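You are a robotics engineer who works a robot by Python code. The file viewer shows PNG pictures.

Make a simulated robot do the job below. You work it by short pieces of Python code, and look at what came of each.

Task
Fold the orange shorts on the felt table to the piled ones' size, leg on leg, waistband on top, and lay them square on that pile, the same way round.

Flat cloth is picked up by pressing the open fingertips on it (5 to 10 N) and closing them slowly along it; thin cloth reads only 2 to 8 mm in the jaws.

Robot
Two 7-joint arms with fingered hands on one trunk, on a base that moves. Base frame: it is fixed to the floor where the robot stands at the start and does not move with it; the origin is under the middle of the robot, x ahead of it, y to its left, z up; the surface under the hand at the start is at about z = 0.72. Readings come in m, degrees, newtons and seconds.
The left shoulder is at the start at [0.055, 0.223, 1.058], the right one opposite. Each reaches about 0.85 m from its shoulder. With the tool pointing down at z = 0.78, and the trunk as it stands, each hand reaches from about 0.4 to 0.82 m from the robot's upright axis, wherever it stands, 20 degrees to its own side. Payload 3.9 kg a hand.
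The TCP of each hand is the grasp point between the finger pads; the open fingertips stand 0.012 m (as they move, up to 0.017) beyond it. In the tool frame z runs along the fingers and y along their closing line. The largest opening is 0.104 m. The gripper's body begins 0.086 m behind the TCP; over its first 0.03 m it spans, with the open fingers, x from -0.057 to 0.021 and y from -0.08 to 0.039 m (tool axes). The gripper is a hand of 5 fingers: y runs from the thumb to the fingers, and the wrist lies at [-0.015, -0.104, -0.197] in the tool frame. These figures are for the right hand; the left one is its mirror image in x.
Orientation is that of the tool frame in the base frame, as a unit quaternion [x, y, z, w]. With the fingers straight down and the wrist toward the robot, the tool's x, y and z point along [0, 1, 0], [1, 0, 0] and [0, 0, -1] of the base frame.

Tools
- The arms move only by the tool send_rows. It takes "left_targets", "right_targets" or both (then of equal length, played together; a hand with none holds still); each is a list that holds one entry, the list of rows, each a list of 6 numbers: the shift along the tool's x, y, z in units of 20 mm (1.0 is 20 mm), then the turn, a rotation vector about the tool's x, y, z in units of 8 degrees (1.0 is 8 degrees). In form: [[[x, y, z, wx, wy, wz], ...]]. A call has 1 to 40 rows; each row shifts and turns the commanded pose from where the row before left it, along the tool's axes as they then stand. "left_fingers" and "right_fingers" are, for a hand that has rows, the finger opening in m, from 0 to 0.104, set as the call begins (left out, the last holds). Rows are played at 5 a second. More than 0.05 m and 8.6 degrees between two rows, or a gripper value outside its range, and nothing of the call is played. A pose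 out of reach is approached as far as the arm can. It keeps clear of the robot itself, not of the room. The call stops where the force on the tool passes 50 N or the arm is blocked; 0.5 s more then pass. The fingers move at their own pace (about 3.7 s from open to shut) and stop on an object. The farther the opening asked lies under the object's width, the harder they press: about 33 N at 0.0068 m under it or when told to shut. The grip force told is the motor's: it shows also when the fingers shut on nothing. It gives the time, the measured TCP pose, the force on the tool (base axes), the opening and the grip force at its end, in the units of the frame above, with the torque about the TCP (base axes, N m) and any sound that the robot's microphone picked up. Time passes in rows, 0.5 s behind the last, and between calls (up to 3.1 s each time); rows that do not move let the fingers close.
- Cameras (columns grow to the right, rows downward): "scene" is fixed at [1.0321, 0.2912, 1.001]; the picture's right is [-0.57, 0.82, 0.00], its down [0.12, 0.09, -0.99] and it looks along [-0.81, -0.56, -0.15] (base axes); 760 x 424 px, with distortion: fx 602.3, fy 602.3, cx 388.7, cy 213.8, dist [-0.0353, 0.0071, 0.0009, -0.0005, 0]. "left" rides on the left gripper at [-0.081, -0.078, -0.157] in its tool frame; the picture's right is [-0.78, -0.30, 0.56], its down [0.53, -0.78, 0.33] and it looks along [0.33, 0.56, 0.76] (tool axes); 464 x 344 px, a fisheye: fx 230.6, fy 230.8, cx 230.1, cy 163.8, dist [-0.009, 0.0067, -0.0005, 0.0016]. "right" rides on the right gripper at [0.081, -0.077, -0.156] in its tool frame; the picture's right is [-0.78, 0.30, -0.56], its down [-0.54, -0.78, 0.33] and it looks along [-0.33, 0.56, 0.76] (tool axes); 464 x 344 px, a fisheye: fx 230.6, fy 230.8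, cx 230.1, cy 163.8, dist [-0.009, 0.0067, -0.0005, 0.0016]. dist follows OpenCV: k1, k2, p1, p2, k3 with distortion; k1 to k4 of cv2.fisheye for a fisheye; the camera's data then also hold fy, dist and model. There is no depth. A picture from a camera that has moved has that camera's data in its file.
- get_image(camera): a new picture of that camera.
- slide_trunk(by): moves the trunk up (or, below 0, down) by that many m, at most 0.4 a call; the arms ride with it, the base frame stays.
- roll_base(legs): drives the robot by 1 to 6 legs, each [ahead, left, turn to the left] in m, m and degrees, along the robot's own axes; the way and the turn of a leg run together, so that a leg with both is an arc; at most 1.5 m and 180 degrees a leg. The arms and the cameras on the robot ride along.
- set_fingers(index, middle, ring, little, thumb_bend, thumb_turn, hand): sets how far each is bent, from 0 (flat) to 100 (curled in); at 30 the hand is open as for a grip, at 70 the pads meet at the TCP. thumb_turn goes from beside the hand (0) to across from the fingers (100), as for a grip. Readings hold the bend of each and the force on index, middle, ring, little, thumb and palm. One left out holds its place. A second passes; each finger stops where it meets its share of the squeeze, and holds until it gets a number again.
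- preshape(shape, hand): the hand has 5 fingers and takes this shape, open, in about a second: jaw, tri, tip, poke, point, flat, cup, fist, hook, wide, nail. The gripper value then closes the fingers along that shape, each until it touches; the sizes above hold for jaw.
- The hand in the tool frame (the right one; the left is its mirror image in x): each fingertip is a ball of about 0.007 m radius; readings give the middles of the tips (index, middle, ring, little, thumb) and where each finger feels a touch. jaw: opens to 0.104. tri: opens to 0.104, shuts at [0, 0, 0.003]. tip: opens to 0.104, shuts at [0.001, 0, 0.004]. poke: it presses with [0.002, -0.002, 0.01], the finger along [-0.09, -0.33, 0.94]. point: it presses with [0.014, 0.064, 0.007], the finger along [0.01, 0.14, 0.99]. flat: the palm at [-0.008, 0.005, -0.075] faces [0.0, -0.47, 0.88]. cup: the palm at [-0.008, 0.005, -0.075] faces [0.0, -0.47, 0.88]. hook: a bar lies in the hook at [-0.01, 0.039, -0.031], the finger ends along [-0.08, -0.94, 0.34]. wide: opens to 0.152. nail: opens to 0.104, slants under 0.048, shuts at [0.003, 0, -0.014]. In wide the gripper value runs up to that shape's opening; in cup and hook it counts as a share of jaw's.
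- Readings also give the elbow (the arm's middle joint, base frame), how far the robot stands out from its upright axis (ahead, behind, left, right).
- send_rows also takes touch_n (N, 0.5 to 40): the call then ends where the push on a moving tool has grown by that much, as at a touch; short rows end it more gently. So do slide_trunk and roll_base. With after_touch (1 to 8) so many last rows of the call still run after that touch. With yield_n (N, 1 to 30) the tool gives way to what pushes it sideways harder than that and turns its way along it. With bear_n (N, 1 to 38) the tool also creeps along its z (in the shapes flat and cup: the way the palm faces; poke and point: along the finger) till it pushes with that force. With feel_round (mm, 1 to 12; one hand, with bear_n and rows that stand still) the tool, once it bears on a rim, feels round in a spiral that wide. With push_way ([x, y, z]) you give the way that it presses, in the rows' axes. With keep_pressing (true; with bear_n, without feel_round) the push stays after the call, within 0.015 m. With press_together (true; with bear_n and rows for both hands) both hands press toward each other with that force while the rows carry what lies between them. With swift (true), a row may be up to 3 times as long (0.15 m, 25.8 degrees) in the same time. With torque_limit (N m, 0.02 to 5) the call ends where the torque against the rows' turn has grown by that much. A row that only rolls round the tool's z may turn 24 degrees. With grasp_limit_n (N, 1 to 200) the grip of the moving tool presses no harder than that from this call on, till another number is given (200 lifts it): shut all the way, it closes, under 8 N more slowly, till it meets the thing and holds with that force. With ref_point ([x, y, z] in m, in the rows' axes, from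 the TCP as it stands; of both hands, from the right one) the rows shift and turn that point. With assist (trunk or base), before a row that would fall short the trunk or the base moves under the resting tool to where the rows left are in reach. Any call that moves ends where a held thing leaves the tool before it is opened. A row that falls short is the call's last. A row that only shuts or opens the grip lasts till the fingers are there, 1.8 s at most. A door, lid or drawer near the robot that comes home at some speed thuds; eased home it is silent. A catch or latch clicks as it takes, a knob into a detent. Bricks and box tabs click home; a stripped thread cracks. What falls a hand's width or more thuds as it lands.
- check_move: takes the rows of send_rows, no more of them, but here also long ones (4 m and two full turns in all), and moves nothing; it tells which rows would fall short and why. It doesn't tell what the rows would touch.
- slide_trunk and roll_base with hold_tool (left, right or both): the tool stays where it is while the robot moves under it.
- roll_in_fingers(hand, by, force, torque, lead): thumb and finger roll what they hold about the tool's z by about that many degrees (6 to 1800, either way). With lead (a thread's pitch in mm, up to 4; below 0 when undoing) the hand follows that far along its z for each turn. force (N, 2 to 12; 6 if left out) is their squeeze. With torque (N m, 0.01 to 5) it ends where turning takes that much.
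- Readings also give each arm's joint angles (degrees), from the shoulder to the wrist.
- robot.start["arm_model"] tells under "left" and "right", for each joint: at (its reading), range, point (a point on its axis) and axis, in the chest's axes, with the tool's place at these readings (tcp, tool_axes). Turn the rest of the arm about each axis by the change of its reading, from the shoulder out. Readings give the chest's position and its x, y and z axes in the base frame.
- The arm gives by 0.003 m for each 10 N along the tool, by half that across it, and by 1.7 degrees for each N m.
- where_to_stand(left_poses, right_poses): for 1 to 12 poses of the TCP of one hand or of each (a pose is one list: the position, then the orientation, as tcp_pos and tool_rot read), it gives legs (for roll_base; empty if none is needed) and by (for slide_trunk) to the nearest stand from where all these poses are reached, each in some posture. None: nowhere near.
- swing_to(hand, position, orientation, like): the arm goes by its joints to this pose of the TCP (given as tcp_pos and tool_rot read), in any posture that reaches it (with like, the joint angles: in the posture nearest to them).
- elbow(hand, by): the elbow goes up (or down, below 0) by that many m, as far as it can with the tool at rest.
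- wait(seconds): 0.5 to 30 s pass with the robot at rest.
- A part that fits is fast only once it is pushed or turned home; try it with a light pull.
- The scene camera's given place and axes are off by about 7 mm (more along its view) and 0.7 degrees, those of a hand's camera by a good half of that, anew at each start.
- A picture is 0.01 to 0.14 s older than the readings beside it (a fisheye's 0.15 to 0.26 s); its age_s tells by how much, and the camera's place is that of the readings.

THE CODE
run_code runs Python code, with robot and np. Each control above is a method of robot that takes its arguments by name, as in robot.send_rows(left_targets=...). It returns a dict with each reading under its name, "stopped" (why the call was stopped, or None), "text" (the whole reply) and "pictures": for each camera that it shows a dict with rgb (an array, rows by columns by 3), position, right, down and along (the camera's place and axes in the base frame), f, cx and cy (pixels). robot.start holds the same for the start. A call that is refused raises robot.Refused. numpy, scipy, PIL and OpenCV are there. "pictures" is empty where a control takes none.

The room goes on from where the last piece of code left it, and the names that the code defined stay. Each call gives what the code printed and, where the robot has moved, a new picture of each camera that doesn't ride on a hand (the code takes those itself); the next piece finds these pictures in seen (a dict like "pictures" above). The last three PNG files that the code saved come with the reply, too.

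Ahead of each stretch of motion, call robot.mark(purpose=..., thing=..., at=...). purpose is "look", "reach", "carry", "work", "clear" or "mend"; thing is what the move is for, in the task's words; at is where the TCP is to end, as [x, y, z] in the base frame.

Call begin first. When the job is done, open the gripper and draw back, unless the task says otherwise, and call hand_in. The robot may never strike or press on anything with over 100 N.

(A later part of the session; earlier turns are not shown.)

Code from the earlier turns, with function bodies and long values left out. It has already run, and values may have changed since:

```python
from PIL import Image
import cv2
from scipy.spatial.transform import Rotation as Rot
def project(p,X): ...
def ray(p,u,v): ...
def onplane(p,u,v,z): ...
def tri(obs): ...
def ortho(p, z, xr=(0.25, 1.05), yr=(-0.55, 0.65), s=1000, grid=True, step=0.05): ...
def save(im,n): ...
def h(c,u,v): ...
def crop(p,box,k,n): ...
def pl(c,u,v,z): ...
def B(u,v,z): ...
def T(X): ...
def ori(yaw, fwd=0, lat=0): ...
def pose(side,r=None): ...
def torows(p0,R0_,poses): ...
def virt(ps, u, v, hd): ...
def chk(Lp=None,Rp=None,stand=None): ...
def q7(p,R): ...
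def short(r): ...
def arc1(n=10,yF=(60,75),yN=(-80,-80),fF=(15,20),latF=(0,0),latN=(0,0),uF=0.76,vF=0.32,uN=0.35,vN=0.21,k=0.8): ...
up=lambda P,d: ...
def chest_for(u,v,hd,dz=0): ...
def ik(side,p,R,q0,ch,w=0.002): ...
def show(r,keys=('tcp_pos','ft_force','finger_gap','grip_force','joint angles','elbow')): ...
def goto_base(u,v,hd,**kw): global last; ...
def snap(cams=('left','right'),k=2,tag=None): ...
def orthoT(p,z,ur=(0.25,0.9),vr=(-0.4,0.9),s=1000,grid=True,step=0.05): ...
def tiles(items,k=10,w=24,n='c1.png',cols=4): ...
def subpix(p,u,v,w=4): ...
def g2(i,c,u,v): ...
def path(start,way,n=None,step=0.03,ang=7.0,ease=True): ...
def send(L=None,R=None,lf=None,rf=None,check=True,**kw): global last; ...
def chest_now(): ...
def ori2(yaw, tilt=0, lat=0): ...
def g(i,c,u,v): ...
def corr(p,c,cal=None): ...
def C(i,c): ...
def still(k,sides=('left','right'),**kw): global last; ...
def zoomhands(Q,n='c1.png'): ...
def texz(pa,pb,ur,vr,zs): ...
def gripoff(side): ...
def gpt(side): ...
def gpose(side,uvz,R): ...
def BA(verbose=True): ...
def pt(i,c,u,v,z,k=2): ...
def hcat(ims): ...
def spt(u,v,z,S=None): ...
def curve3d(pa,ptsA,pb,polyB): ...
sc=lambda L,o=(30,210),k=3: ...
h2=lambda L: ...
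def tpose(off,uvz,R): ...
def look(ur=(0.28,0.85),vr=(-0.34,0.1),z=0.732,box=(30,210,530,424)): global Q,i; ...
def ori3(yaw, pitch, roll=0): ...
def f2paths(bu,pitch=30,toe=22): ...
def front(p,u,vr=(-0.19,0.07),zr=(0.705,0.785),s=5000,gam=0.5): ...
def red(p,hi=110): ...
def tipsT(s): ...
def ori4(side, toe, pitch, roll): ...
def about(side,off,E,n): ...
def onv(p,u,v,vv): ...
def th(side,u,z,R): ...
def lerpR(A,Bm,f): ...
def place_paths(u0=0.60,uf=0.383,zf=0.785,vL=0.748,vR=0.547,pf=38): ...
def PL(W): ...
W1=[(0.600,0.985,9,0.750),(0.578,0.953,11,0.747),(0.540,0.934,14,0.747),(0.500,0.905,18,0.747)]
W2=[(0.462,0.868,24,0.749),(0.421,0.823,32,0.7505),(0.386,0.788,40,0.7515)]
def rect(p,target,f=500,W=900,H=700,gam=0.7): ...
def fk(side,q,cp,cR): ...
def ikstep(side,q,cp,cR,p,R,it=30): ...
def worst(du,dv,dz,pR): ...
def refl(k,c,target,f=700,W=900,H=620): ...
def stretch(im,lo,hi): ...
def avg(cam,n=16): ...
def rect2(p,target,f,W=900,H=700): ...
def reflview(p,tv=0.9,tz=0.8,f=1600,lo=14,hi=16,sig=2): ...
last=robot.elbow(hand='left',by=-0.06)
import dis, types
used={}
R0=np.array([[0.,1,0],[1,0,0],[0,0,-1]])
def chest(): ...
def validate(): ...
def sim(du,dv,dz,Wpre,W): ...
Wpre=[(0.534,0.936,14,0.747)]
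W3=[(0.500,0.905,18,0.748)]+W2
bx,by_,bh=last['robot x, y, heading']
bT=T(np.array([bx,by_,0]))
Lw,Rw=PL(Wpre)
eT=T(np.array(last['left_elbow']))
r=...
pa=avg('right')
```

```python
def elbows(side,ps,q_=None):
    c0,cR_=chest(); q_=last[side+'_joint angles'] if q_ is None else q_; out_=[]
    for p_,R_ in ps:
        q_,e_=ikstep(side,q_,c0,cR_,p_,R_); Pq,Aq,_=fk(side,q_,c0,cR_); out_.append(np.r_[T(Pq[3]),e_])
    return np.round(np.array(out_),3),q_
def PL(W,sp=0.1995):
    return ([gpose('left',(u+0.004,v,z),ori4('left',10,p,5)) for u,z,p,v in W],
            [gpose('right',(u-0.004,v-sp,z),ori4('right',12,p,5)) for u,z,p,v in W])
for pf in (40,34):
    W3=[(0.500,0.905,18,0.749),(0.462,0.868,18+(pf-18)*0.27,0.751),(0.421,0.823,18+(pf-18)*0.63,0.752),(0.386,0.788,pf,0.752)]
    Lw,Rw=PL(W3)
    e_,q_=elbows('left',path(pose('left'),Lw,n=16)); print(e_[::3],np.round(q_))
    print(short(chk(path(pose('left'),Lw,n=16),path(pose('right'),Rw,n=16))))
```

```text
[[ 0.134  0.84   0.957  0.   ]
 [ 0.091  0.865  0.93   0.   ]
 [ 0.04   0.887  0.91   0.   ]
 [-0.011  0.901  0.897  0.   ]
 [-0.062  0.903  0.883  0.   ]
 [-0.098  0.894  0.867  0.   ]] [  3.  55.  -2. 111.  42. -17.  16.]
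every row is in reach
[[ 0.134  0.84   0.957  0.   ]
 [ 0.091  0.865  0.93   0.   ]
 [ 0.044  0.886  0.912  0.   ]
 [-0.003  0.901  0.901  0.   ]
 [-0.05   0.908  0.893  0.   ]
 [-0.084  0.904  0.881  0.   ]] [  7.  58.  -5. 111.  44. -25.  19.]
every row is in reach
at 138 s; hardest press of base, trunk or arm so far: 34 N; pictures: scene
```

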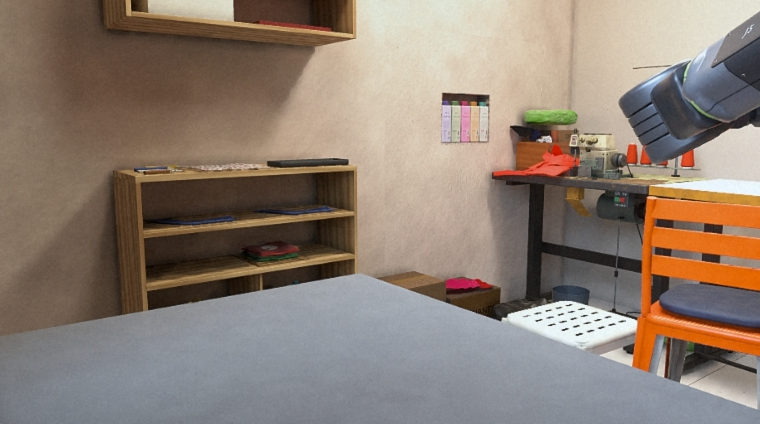

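```python
pf=40
W3=[(0.500,0.905,18,0.749),(0.462,0.868,18+(pf-18)*0.27,0.751),(0.421,0.823,18+(pf-18)*0.63,0.752),(0.388,0.790,pf,0.752)]
Lw,Rw=PL(W3)
robot.mark(purpose='carry',thing='folded orange shorts, onto the pile',at=[float(x) for x in Lw[-1][0]])
r=send(path(pose('left'),Lw,n=16),path(pose('right'),Rw,n=16))
print([k_ for k_ in last if 'leant' in k_ or 'blocked' in k_], T(np.array(last['left_elbow'])))
print(gpt('left'),gpt('right'))
look(ur=(0.28,0.70),vr=(0.42,0.86),z=0.775)
pa=avg('right'); save(reflview(pa,tv=0.7),'c2.png')
```

```text
t 141.3 stopped None base [-0.0332, 0.4271, -15.6] chest [-0.0175, 0.4248, 1.064]
left uvz [0.3938 0.75   0.7965] {'tcp_pos': [0.5853, 0.6124, 0.7965], 'ft_force': [0.7, 0.2, -0.5], 'finger_gap': 0.0, 'grip_force': 16.3, 'joint angles': [3.5, 54.7, -2.3, 110.5, 43.0, -17.6, 15.1], 'elbow': [0.152, 0.884, 0.868]}
right uvz [0.388  0.5501 0.7986] {'tcp_pos': [0.5246, 0.4218, 0.7986], 'ft_force': [2.4, 0.9, 0.5], 'finger_gap': 0.0, 'grip_force': 16.0, 'joint angles': [70.1, 5.0, -92.7, 96.9, -16.8, -77.2, 92.7], 'elbow': [0.232, 0.112, 0.899]}
[] [-0.09755164  0.89165222  0.868     ]
[0.39214731 0.75152499 0.79056501] [0.38358856 0.55231084 0.79028357]
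snap 39
at 142 s; hardest press of base, trunk or arm so far: 34 N; pictures: scene, c3.png, c1.png, c2.png
```

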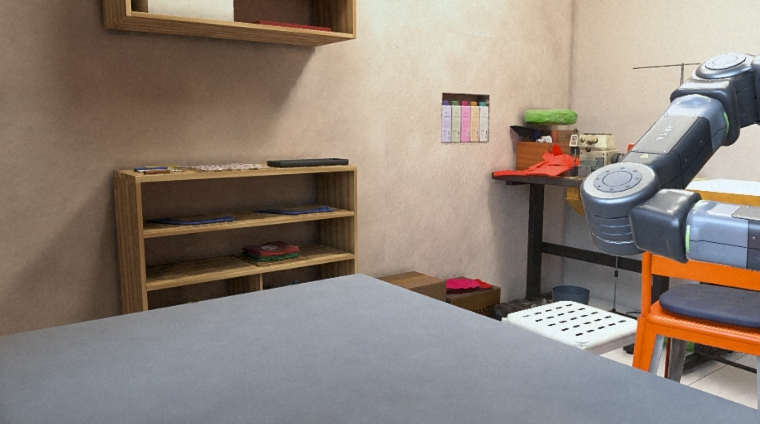

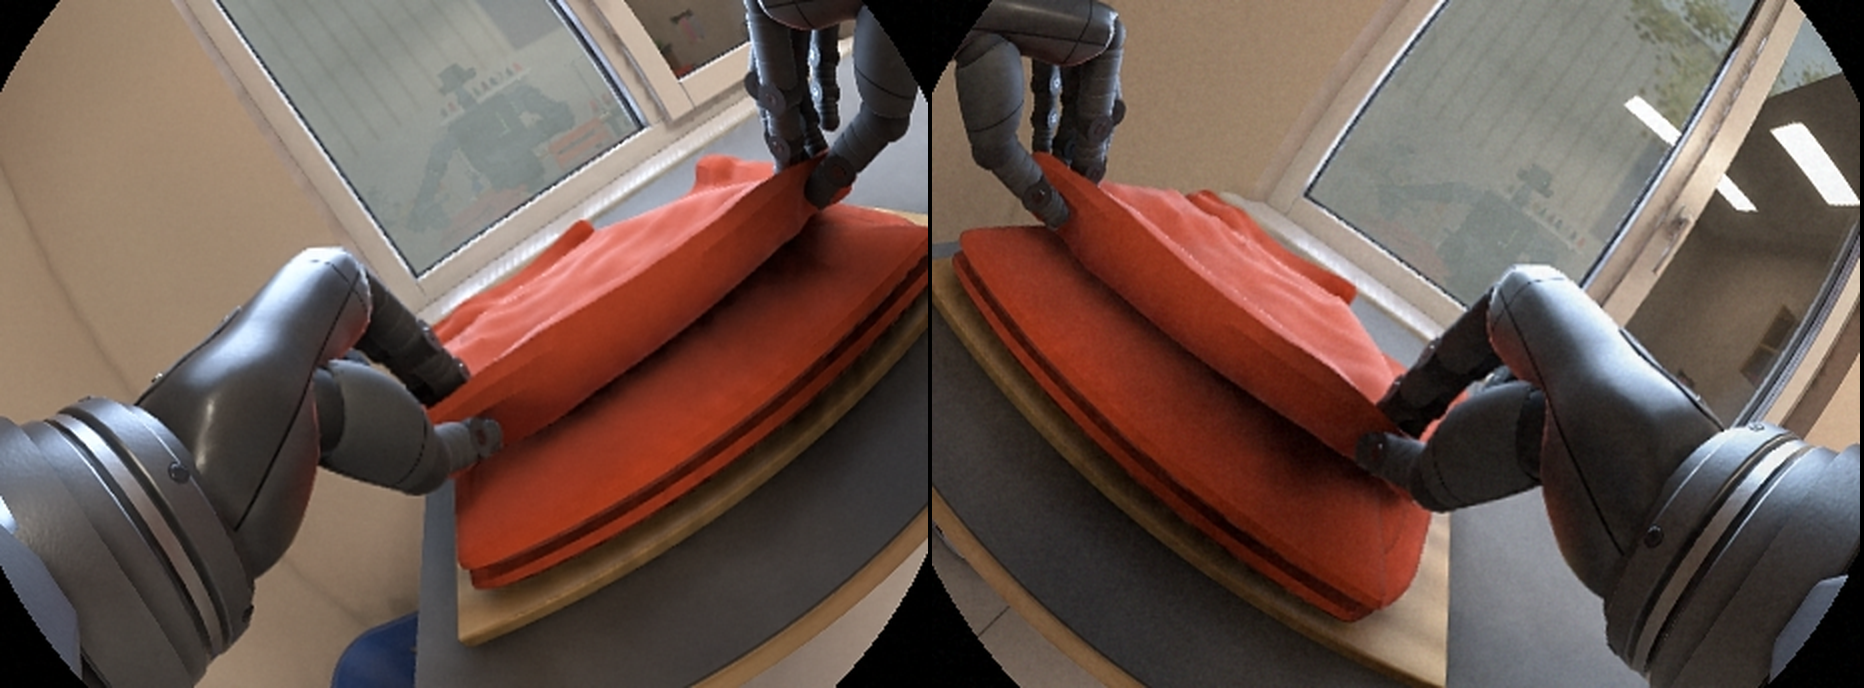

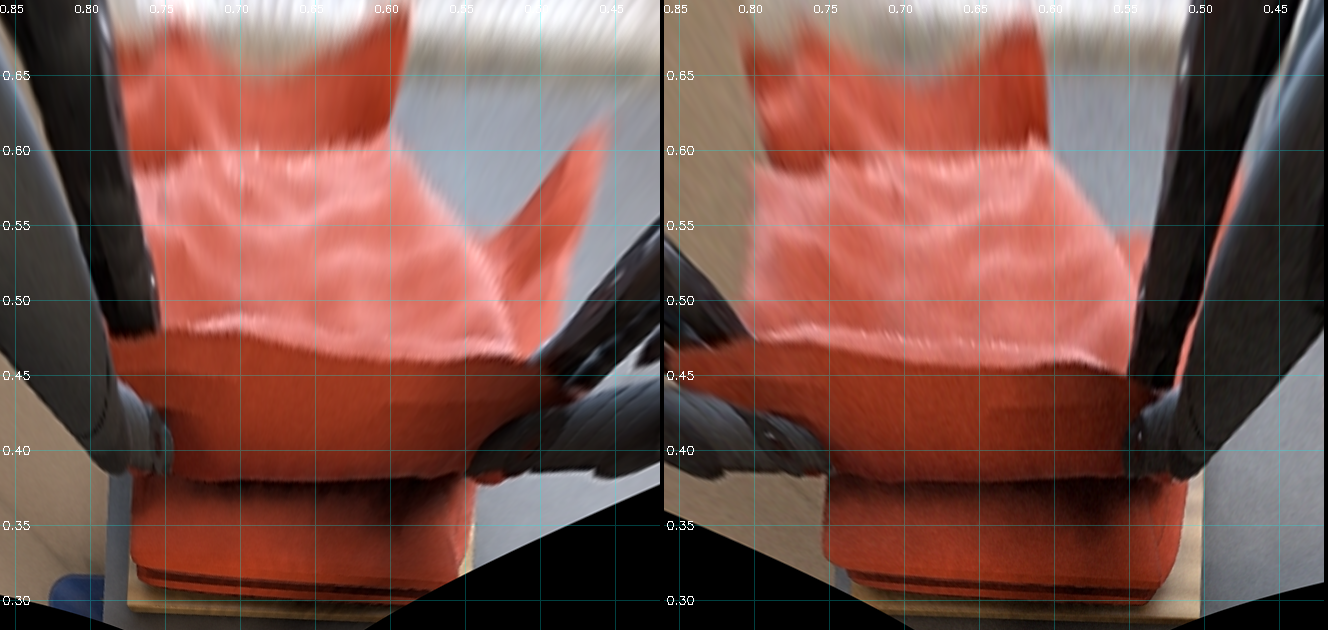

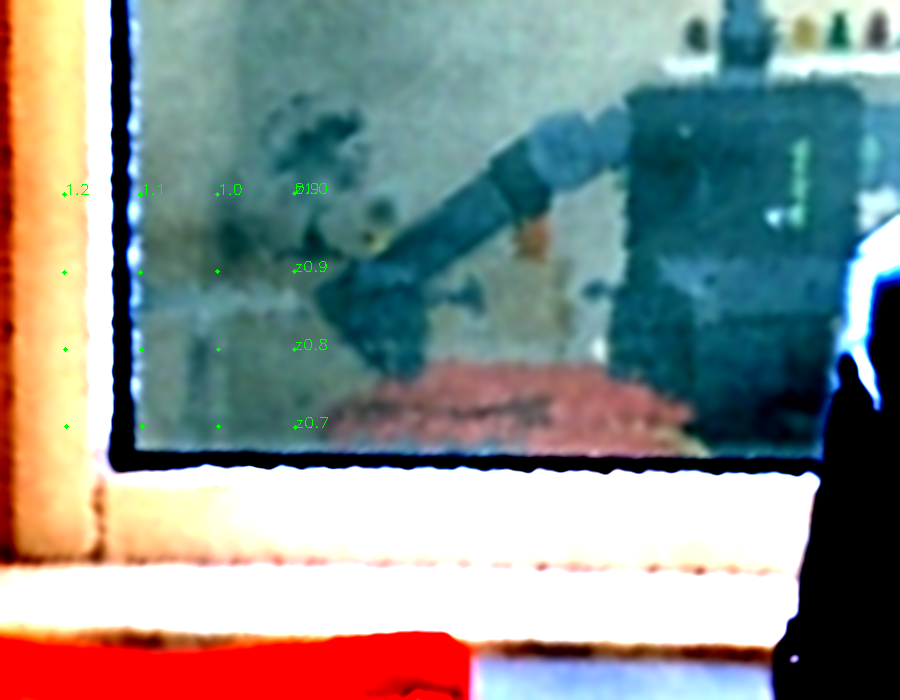

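```python
pL=avg('left',8); pR=avg('right',8)
def u8(p):
    p=dict(p); p['rgb']=np.clip(p['rgb'],0,255).astype(np.uint8); return p
pL=u8(pL); pR=u8(pR)
def zoom(p,box,k=5,gam=0.8):
    im=Image.fromarray(p['rgb']).crop(box); im=np.array(im.resize((im.width*k,im.height*k),Image.BICUBIC)); im=(255*(im/255.)**gam).astype(np.uint8)
    for x in range(-(-box[0]//20)*20,box[2],20):
        X_=int((x-box[0]+0.5)*k); cv2.line(im,(X_,0),(X_,8),(0,255,255),1); cv2.putText(im,str(x),(X_-12,20),0,0.4,(0,255,255),1)
    for y in range(-(-box[1]//20)*20,box[3],20):
        Y_=int((y-box[1]+0.5)*k); cv2.line(im,(0,Y_),(8,Y_),(0,255,255),1); cv2.putText(im,str(y),(10,Y_+4),0,0.4,(0,255,255),1)
    return im
save(zoom(pL,(190,50,464,330),4),'c1.png'); save(zoom(pR,(0,50,280,330),4),'c2.png')
print(T(pL['position']),T(pR['position']))
save(np.vstack([front(pL,0.345,(0.46,0.82),(0.71,0.83),3500,0.8),front(pR,0.345,(0.46,0.82),(0.71,0.83),3500,0.8)]),'c3.png')
```

```text
[0.21164716 0.71335597 0.87293561] [0.20584708 0.58469722 0.87868633]
at 142 s; hardest press of base, trunk or arm so far: 34 N; pictures: c1.png, c2.png, c3.png
```

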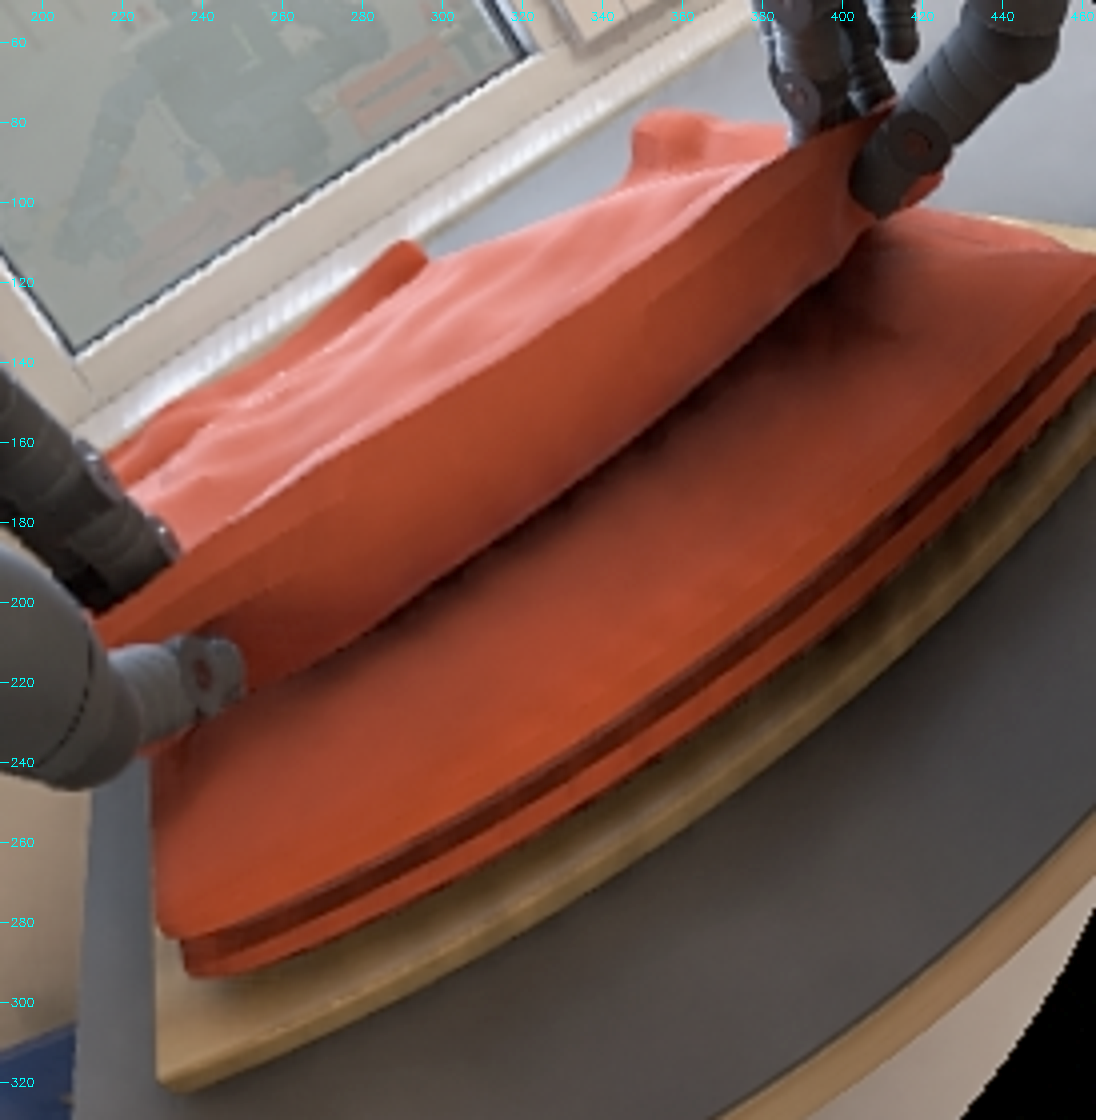

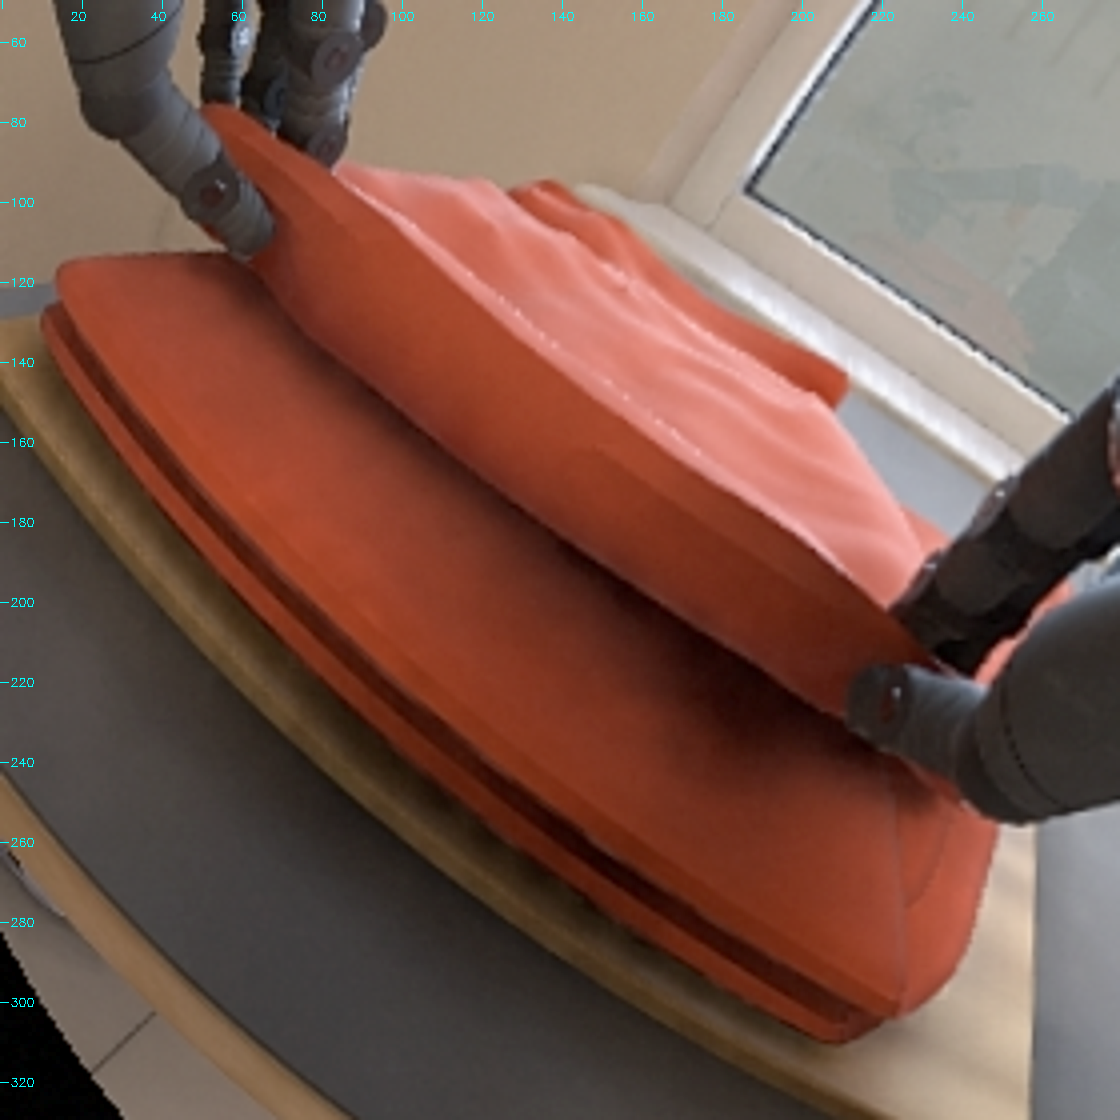

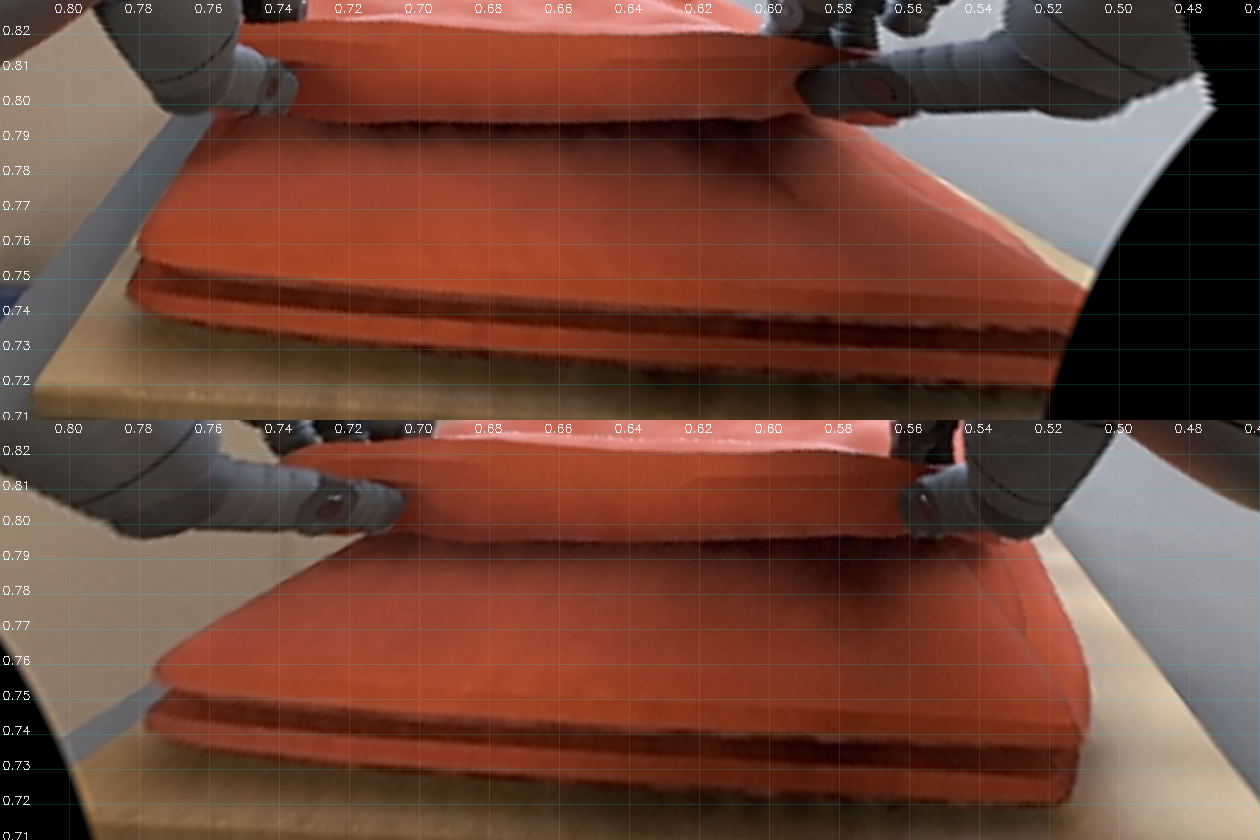

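```python
def t2(a,b,name=''):
    X_,e_=tri([(pL,*a),(pR,*b)]); print(name,np.round(T(X_),4),e_)
t2((231,282),(14,119),'pile top near-left corner')
t2((237,293),(10,129),'pile lower near-left')
t2((233,321),(-6,137),'board corner (guess)')
t2((292,110),(211,143),'waist right tip')
t2((296,114),(207,151),'waist right base')
t2((234,149),(150,103),'waist bump')
t2((352,78),(266,195),'hem tip?')
def onz(p,x,y,z):
    d=ray(p,x,y); return np.round(T(p['position']+d*(z-p['position'][2])/d[2]),4)
print([onz(pL,x,y,0.753) for x,y in [(240,282),(300,250),(380,195),(440,142)]])
print([onz(pR,x,y,0.753) for x,y in [(22,135),(80,208),(160,270),(220,302)]])
print('left edge of pile', [onz(pL,x,y,0.757) for x,y in [(228,275),(227,245)]],[onz(pR,x,y,0.757) for x,y in [(25,113),(55,112)]])
print('nose top',[onz(pL,x,y,0.808) for x,y in [(250,178),(300,148),(360,105)]],[onz(pR,x,y,0.808) for x,y in [(54,76),(100,108),(160,153),(210,192)]])
print(tipsT('left'),tipsT('right'))
```

```text
pile top near-left corner [0.3527 0.7843 0.7526] [array([0.8, 1.3]), array([ 0.8, -0.9])]
pile lower near-left [0.3529 0.7883 0.738 ] [array([0.6, 1. ]), array([ 0.6, -0.7])]
board corner (guess) [0.344  0.8085 0.7163] [array([0.1, 0.2]), array([ 0.1, -0.1])]
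waist right tip [0.6027 0.6084 0.7913] [array([-0.3, -0.4]), array([-0.3,  0.4])]
waist right base [0.5998 0.6063 0.779 ] [array([0.7, 0.9]), array([ 0.6, -1. ])]
waist bump [0.5663 0.7301 0.7984] [array([0.3, 0.3]), array([ 0.2, -0.3])]
hem tip? [0.58   0.4794 0.7797] [array([0.9, 1.2]), array([ 0.8, -1.4])]
[array([0.3489, 0.7764, 0.753 ]), array([0.3458, 0.7221, 0.753 ]), array([0.3417, 0.6474, 0.753 ]), array([0.3372, 0.5705, 0.753 ])]
[array([0.3435, 0.7523, 0.753 ]), array([0.3304, 0.6504, 0.753 ]), array([0.329 , 0.5738, 0.753 ]), array([0.3311, 0.5214, 0.753 ])]
left edge of pile [array([0.3597, 0.7846, 0.757 ]), array([0.4039, 0.7829, 0.757 ])] [array([0.3666, 0.7852, 0.757 ]), array([0.4125, 0.7813, 0.757 ])]
nose top [array([0.3905, 0.7248, 0.808 ]), array([0.3819, 0.6779, 0.808 ]), array([0.3809, 0.6113, 0.808 ])] [array([0.3769, 0.7692, 0.808 ]), array([0.3855, 0.7007, 0.808 ]), array([0.3842, 0.6267, 0.808 ]), array([0.3767, 0.574 , 0.808 ])]
[[0.40048049 0.74647349 0.79638711]
 [0.40094832 0.75900924 0.79457432]
 [0.40058793 0.77624618 0.79547313]
 [0.39733714 0.79378825 0.80459279]
 [0.3857637  0.74920249 0.78527996]] [[0.39332502 0.55317507 0.79851587]
 [0.39445574 0.54067597 0.79594797]
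 [0.39561078 0.52297223 0.796636  ]
 [0.39398312 0.50650014 0.80610126]
 [0.37813106 0.55210165 0.78569084]]
at 142 s; hardest press of base, trunk or arm so far: 34 N; pictures: none, as the robot has not moved
```

```python
Lw,Rw=PL([(0.380,0.783,43,0.7515)])
Lw=[gpose('left',(0.386,0.7515,0.783),ori4('left',10,43,5))]; Rw=[gpose('right',(0.374,0.5522,0.782),ori4('right',12,43,5))]
L2=[gpose('left',(0.366,0.7515,0.785),ori4('left',10,40,5)),gpose('left',(0.338,0.7515,0.786),ori4('left',10,34,5))]
R2=[gpose('right',(0.354,0.5522,0.785),ori4('right',12,40,5)),gpose('right',(0.326,0.5522,0.786),ori4('right',12,34,5))]
pl=path(pose('left'),Lw,n=3)+path(Lw[0],L2,n=8); pr_=path(pose('right'),Rw,n=3)+path(Rw[0],R2,n=8)
print(elbows('left',pl)[0][::2]); print(short(chk(pl,pr_)))
```

```text
[[-0.1    0.891  0.862  0.   ]
 [-0.108  0.888  0.858  0.   ]
 [-0.115  0.89   0.861  0.   ]
 [-0.125  0.894  0.868  0.   ]
 [-0.133  0.899  0.877  0.   ]
 [-0.137  0.902  0.883  0.   ]]
every row is in reach
at 142 s; hardest press of base, trunk or arm so far: 34 N; pictures: scene
```

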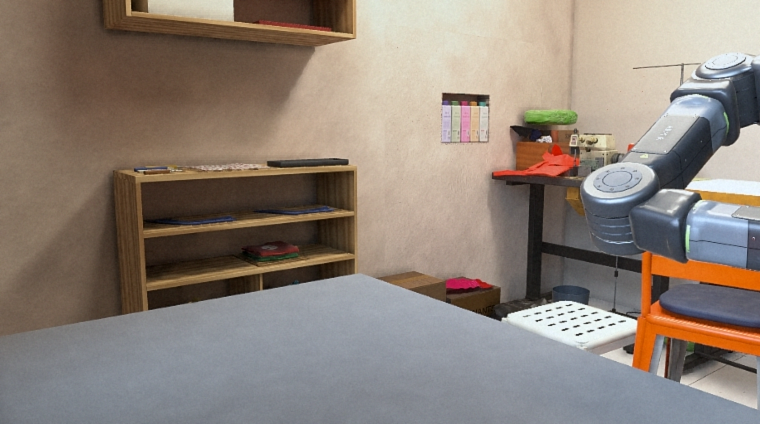

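```python
robot.mark(purpose='carry',thing='folded orange shorts, onto the pile',at=[float(x) for x in Lw[-1][0]])
r=send(path(pose('left'),Lw,n=3),path(pose('right'),Rw,n=3))
if r is not None and r['stopped'] is None:
    robot.mark(purpose='clear',thing='folded orange shorts',at=[float(x) for x in L2[-1][0]])
    r=send([pose('left')]*5+path(pose('left'),L2,n=8),[pose('right')]*5+path(pose('right'),R2,n=8),lf=0.032,rf=0.032)
print([k_ for k_ in last if 'leant' in k_ or 'blocked' in k_], T(np.array(last['left_elbow'])))
print(tipsT('left'),tipsT('right'))
look(ur=(0.28,0.70),vr=(0.42,0.86),z=0.775)
```

```text
t 142.7 stopped None base [-0.0332, 0.4271, -15.6] chest [-0.0176, 0.4248, 1.064]
left uvz [0.3874 0.7502 0.7889] {'tcp_pos': [0.5792, 0.6144, 0.7889], 'ft_force': [0.4, 0.0, -0.4], 'finger_gap': 0.0, 'grip_force': 16.1, 'joint angles': [0.2, 52.7, -0.9, 110.3, 41.6, -13.2, 14.0], 'elbow': [0.139, 0.881, 0.859]}
right uvz [0.3777 0.5502 0.7901] {'tcp_pos': [0.5147, 0.4248, 0.7901], 'ft_force': [3.0, 1.2, 0.9], 'finger_gap': 0.0, 'grip_force': 16.5, 'joint angles': [68.1, 5.0, -94.6, 97.3, -21.9, -78.4, 94.6], 'elbow': [0.226, 0.114, 0.889]}
t 147.2 stopped None base [-0.0332, 0.4271, -15.6] chest [-0.0183, 0.4251, 1.0646]
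left uvz [0.3401 0.7486 0.7913] {'tcp_pos': [0.5333, 0.6258, 0.7913], 'ft_force': [0.4, 1.4, -0.5], 'finger_gap': 0.0338, 'grip_force': 0.1, 'joint angles': [-9.8, 56.6, 8.1, 119.5, 42.8, -23.7, 18.3], 'elbow': [0.115, 0.903, 0.884]}
right uvz [0.3321 0.5487 0.7941] {'tcp_pos': [0.4705, 0.4359, 0.7941], 'ft_force': [0.9, -0.3, 0.8], 'finger_gap': 0.0338, 'grip_force': 0.0, 'joint angles': [67.4, 4.5, -91.8, 105.3, -12.5, -85.9, 88.9], 'elbow': [0.226, 0.117, 0.887]}
[] [-0.13835544  0.89971761  0.884     ]
[[0.35933823 0.73831905 0.80106999]
 [0.36365768 0.75479716 0.80081646]
 [0.36510781 0.77237028 0.80233717]
 [0.36328506 0.78906788 0.81248005]
 [0.32258363 0.75179476 0.77541002]] [[0.35091752 0.55916065 0.80442863]
 [0.35573976 0.54302351 0.80287982]
 [0.35796254 0.52647074 0.80611015]
 [0.3573385  0.50951136 0.8159025 ]
 [0.31427189 0.54494052 0.77787801]]
snap 40
at 147 s; hardest press of base, trunk or arm so far: 34 N; pictures: scene, c2.png, c3.png, c1.png
```

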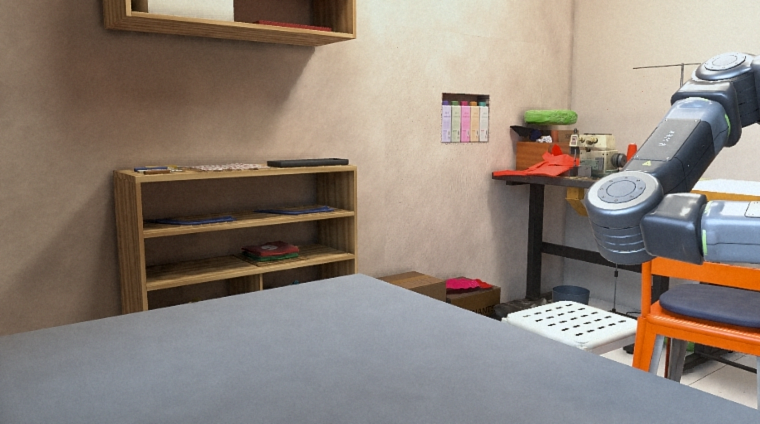

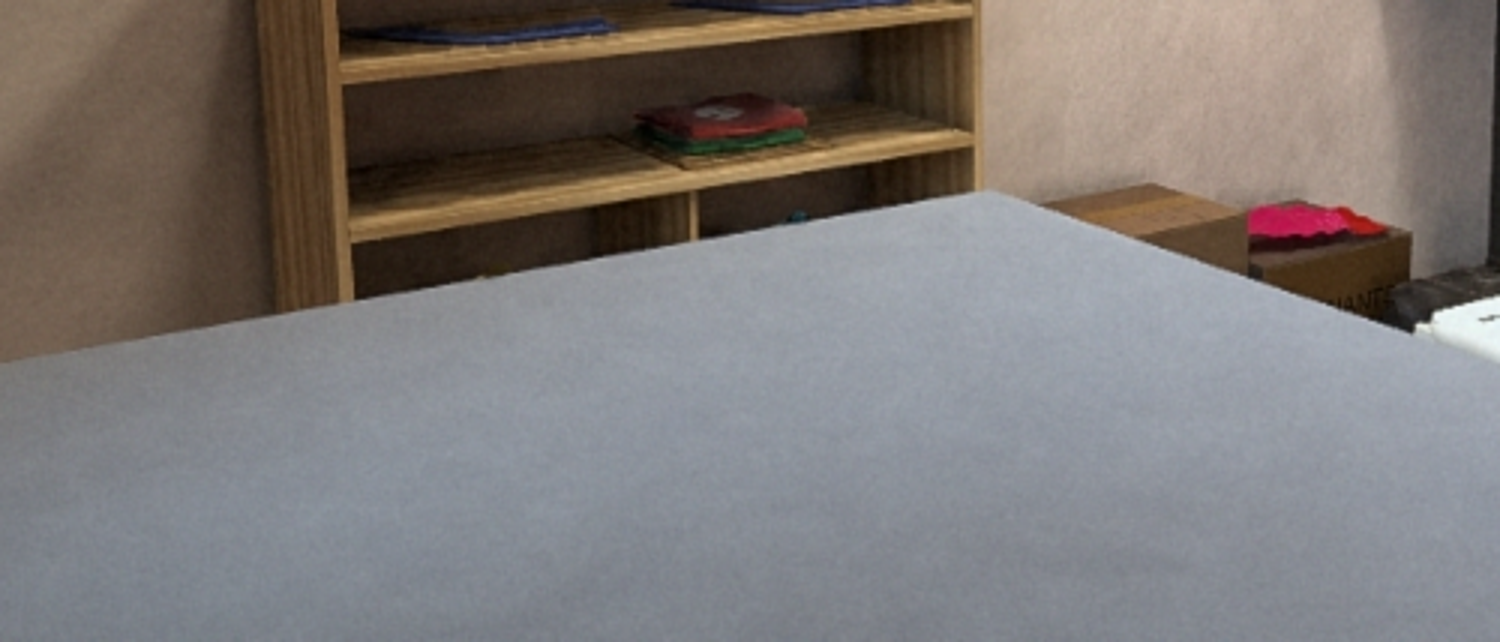

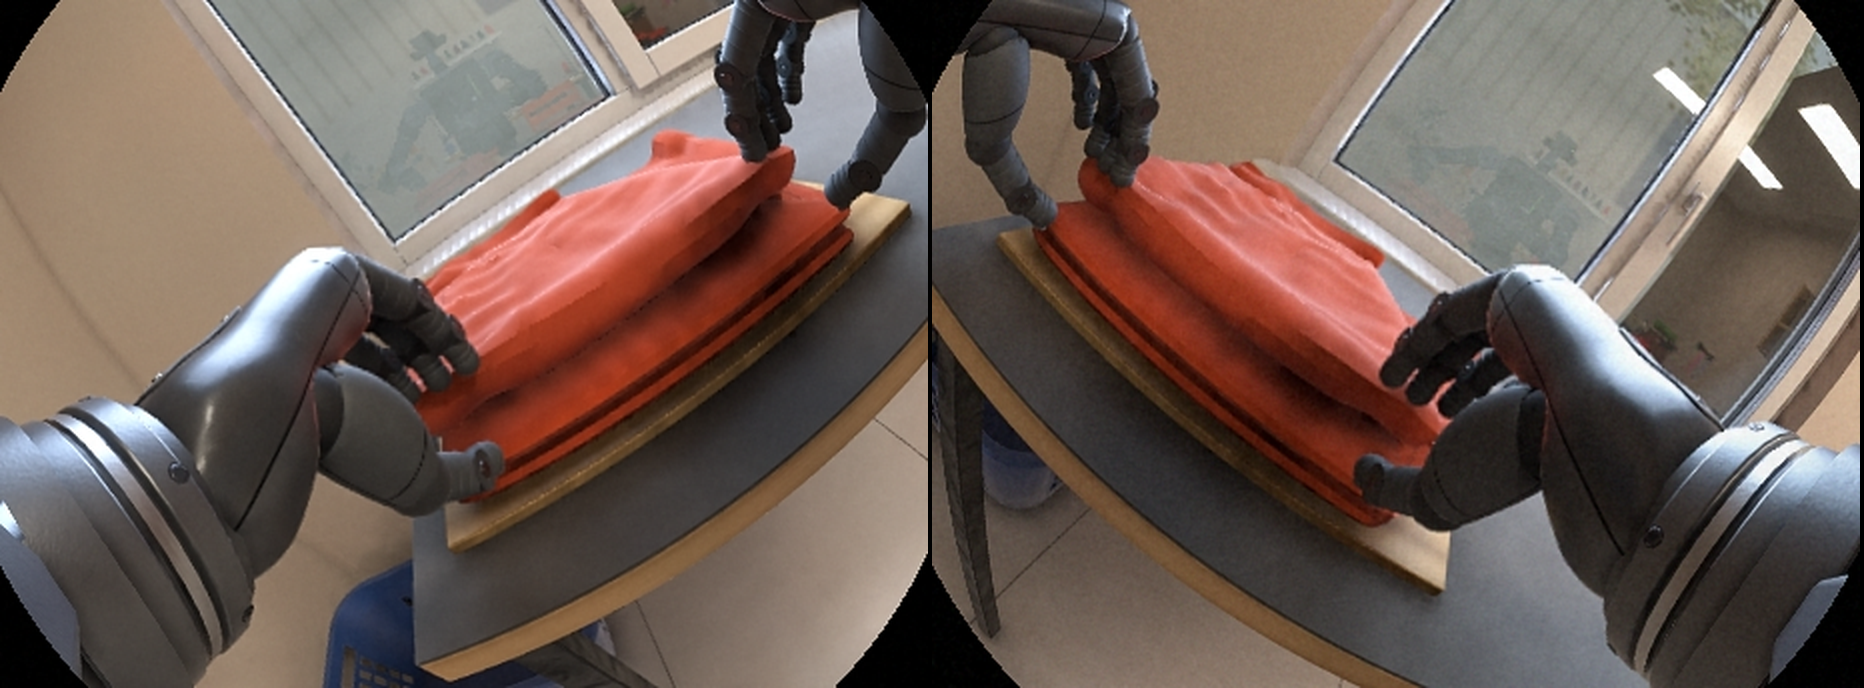

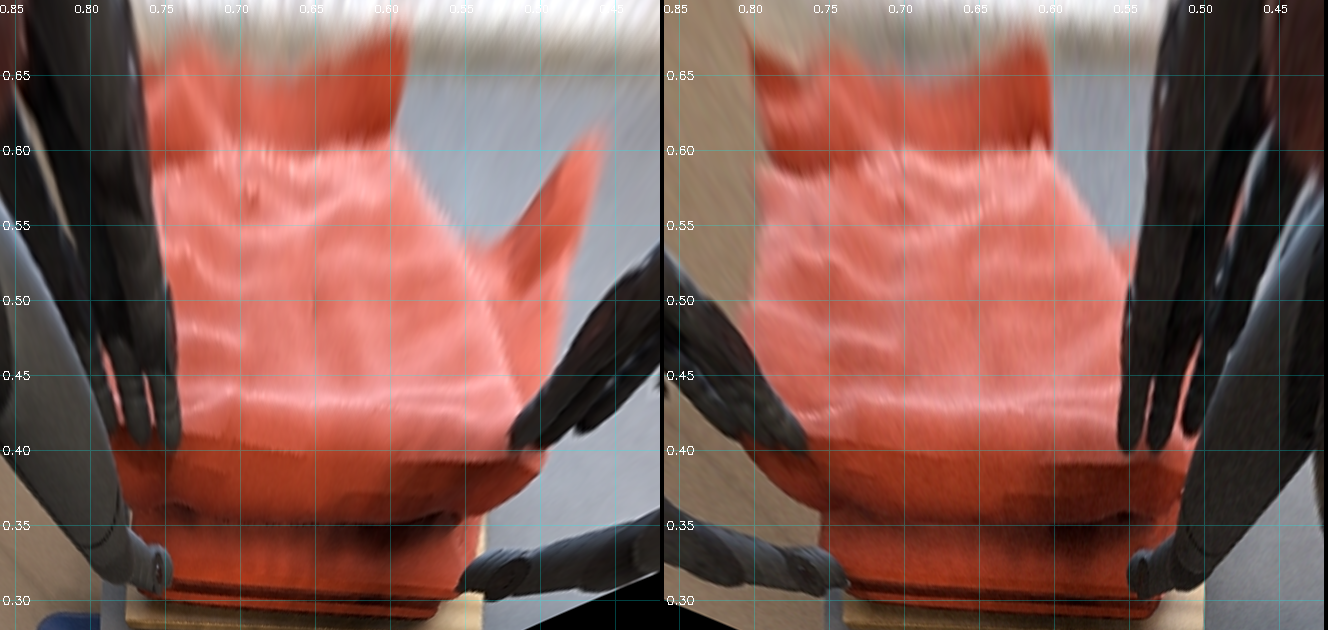

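```python
pL=u8(avg('left',8)); pR=u8(avg('right',8))
save(zoom(pL,(190,40,464,290),4),'c1.png'); save(zoom(pR,(20,50,290,300),4),'c2.png')
print(T(pL['position']),T(pR['position']))
save(np.vstack([front(pL,0.36,(0.46,0.82),(0.71,0.83),3500,0.8),front(pR,0.36,(0.46,0.82),(0.71,0.83),3500,0.8)]),'c3.png')
```

```text
[0.16700964 0.7103032  0.88557702] [0.15904173 0.58537699 0.89184644]
at 147 s; hardest press of base, trunk or arm so far: 34 N; pictures: c1.png, c2.png, c3.png
```

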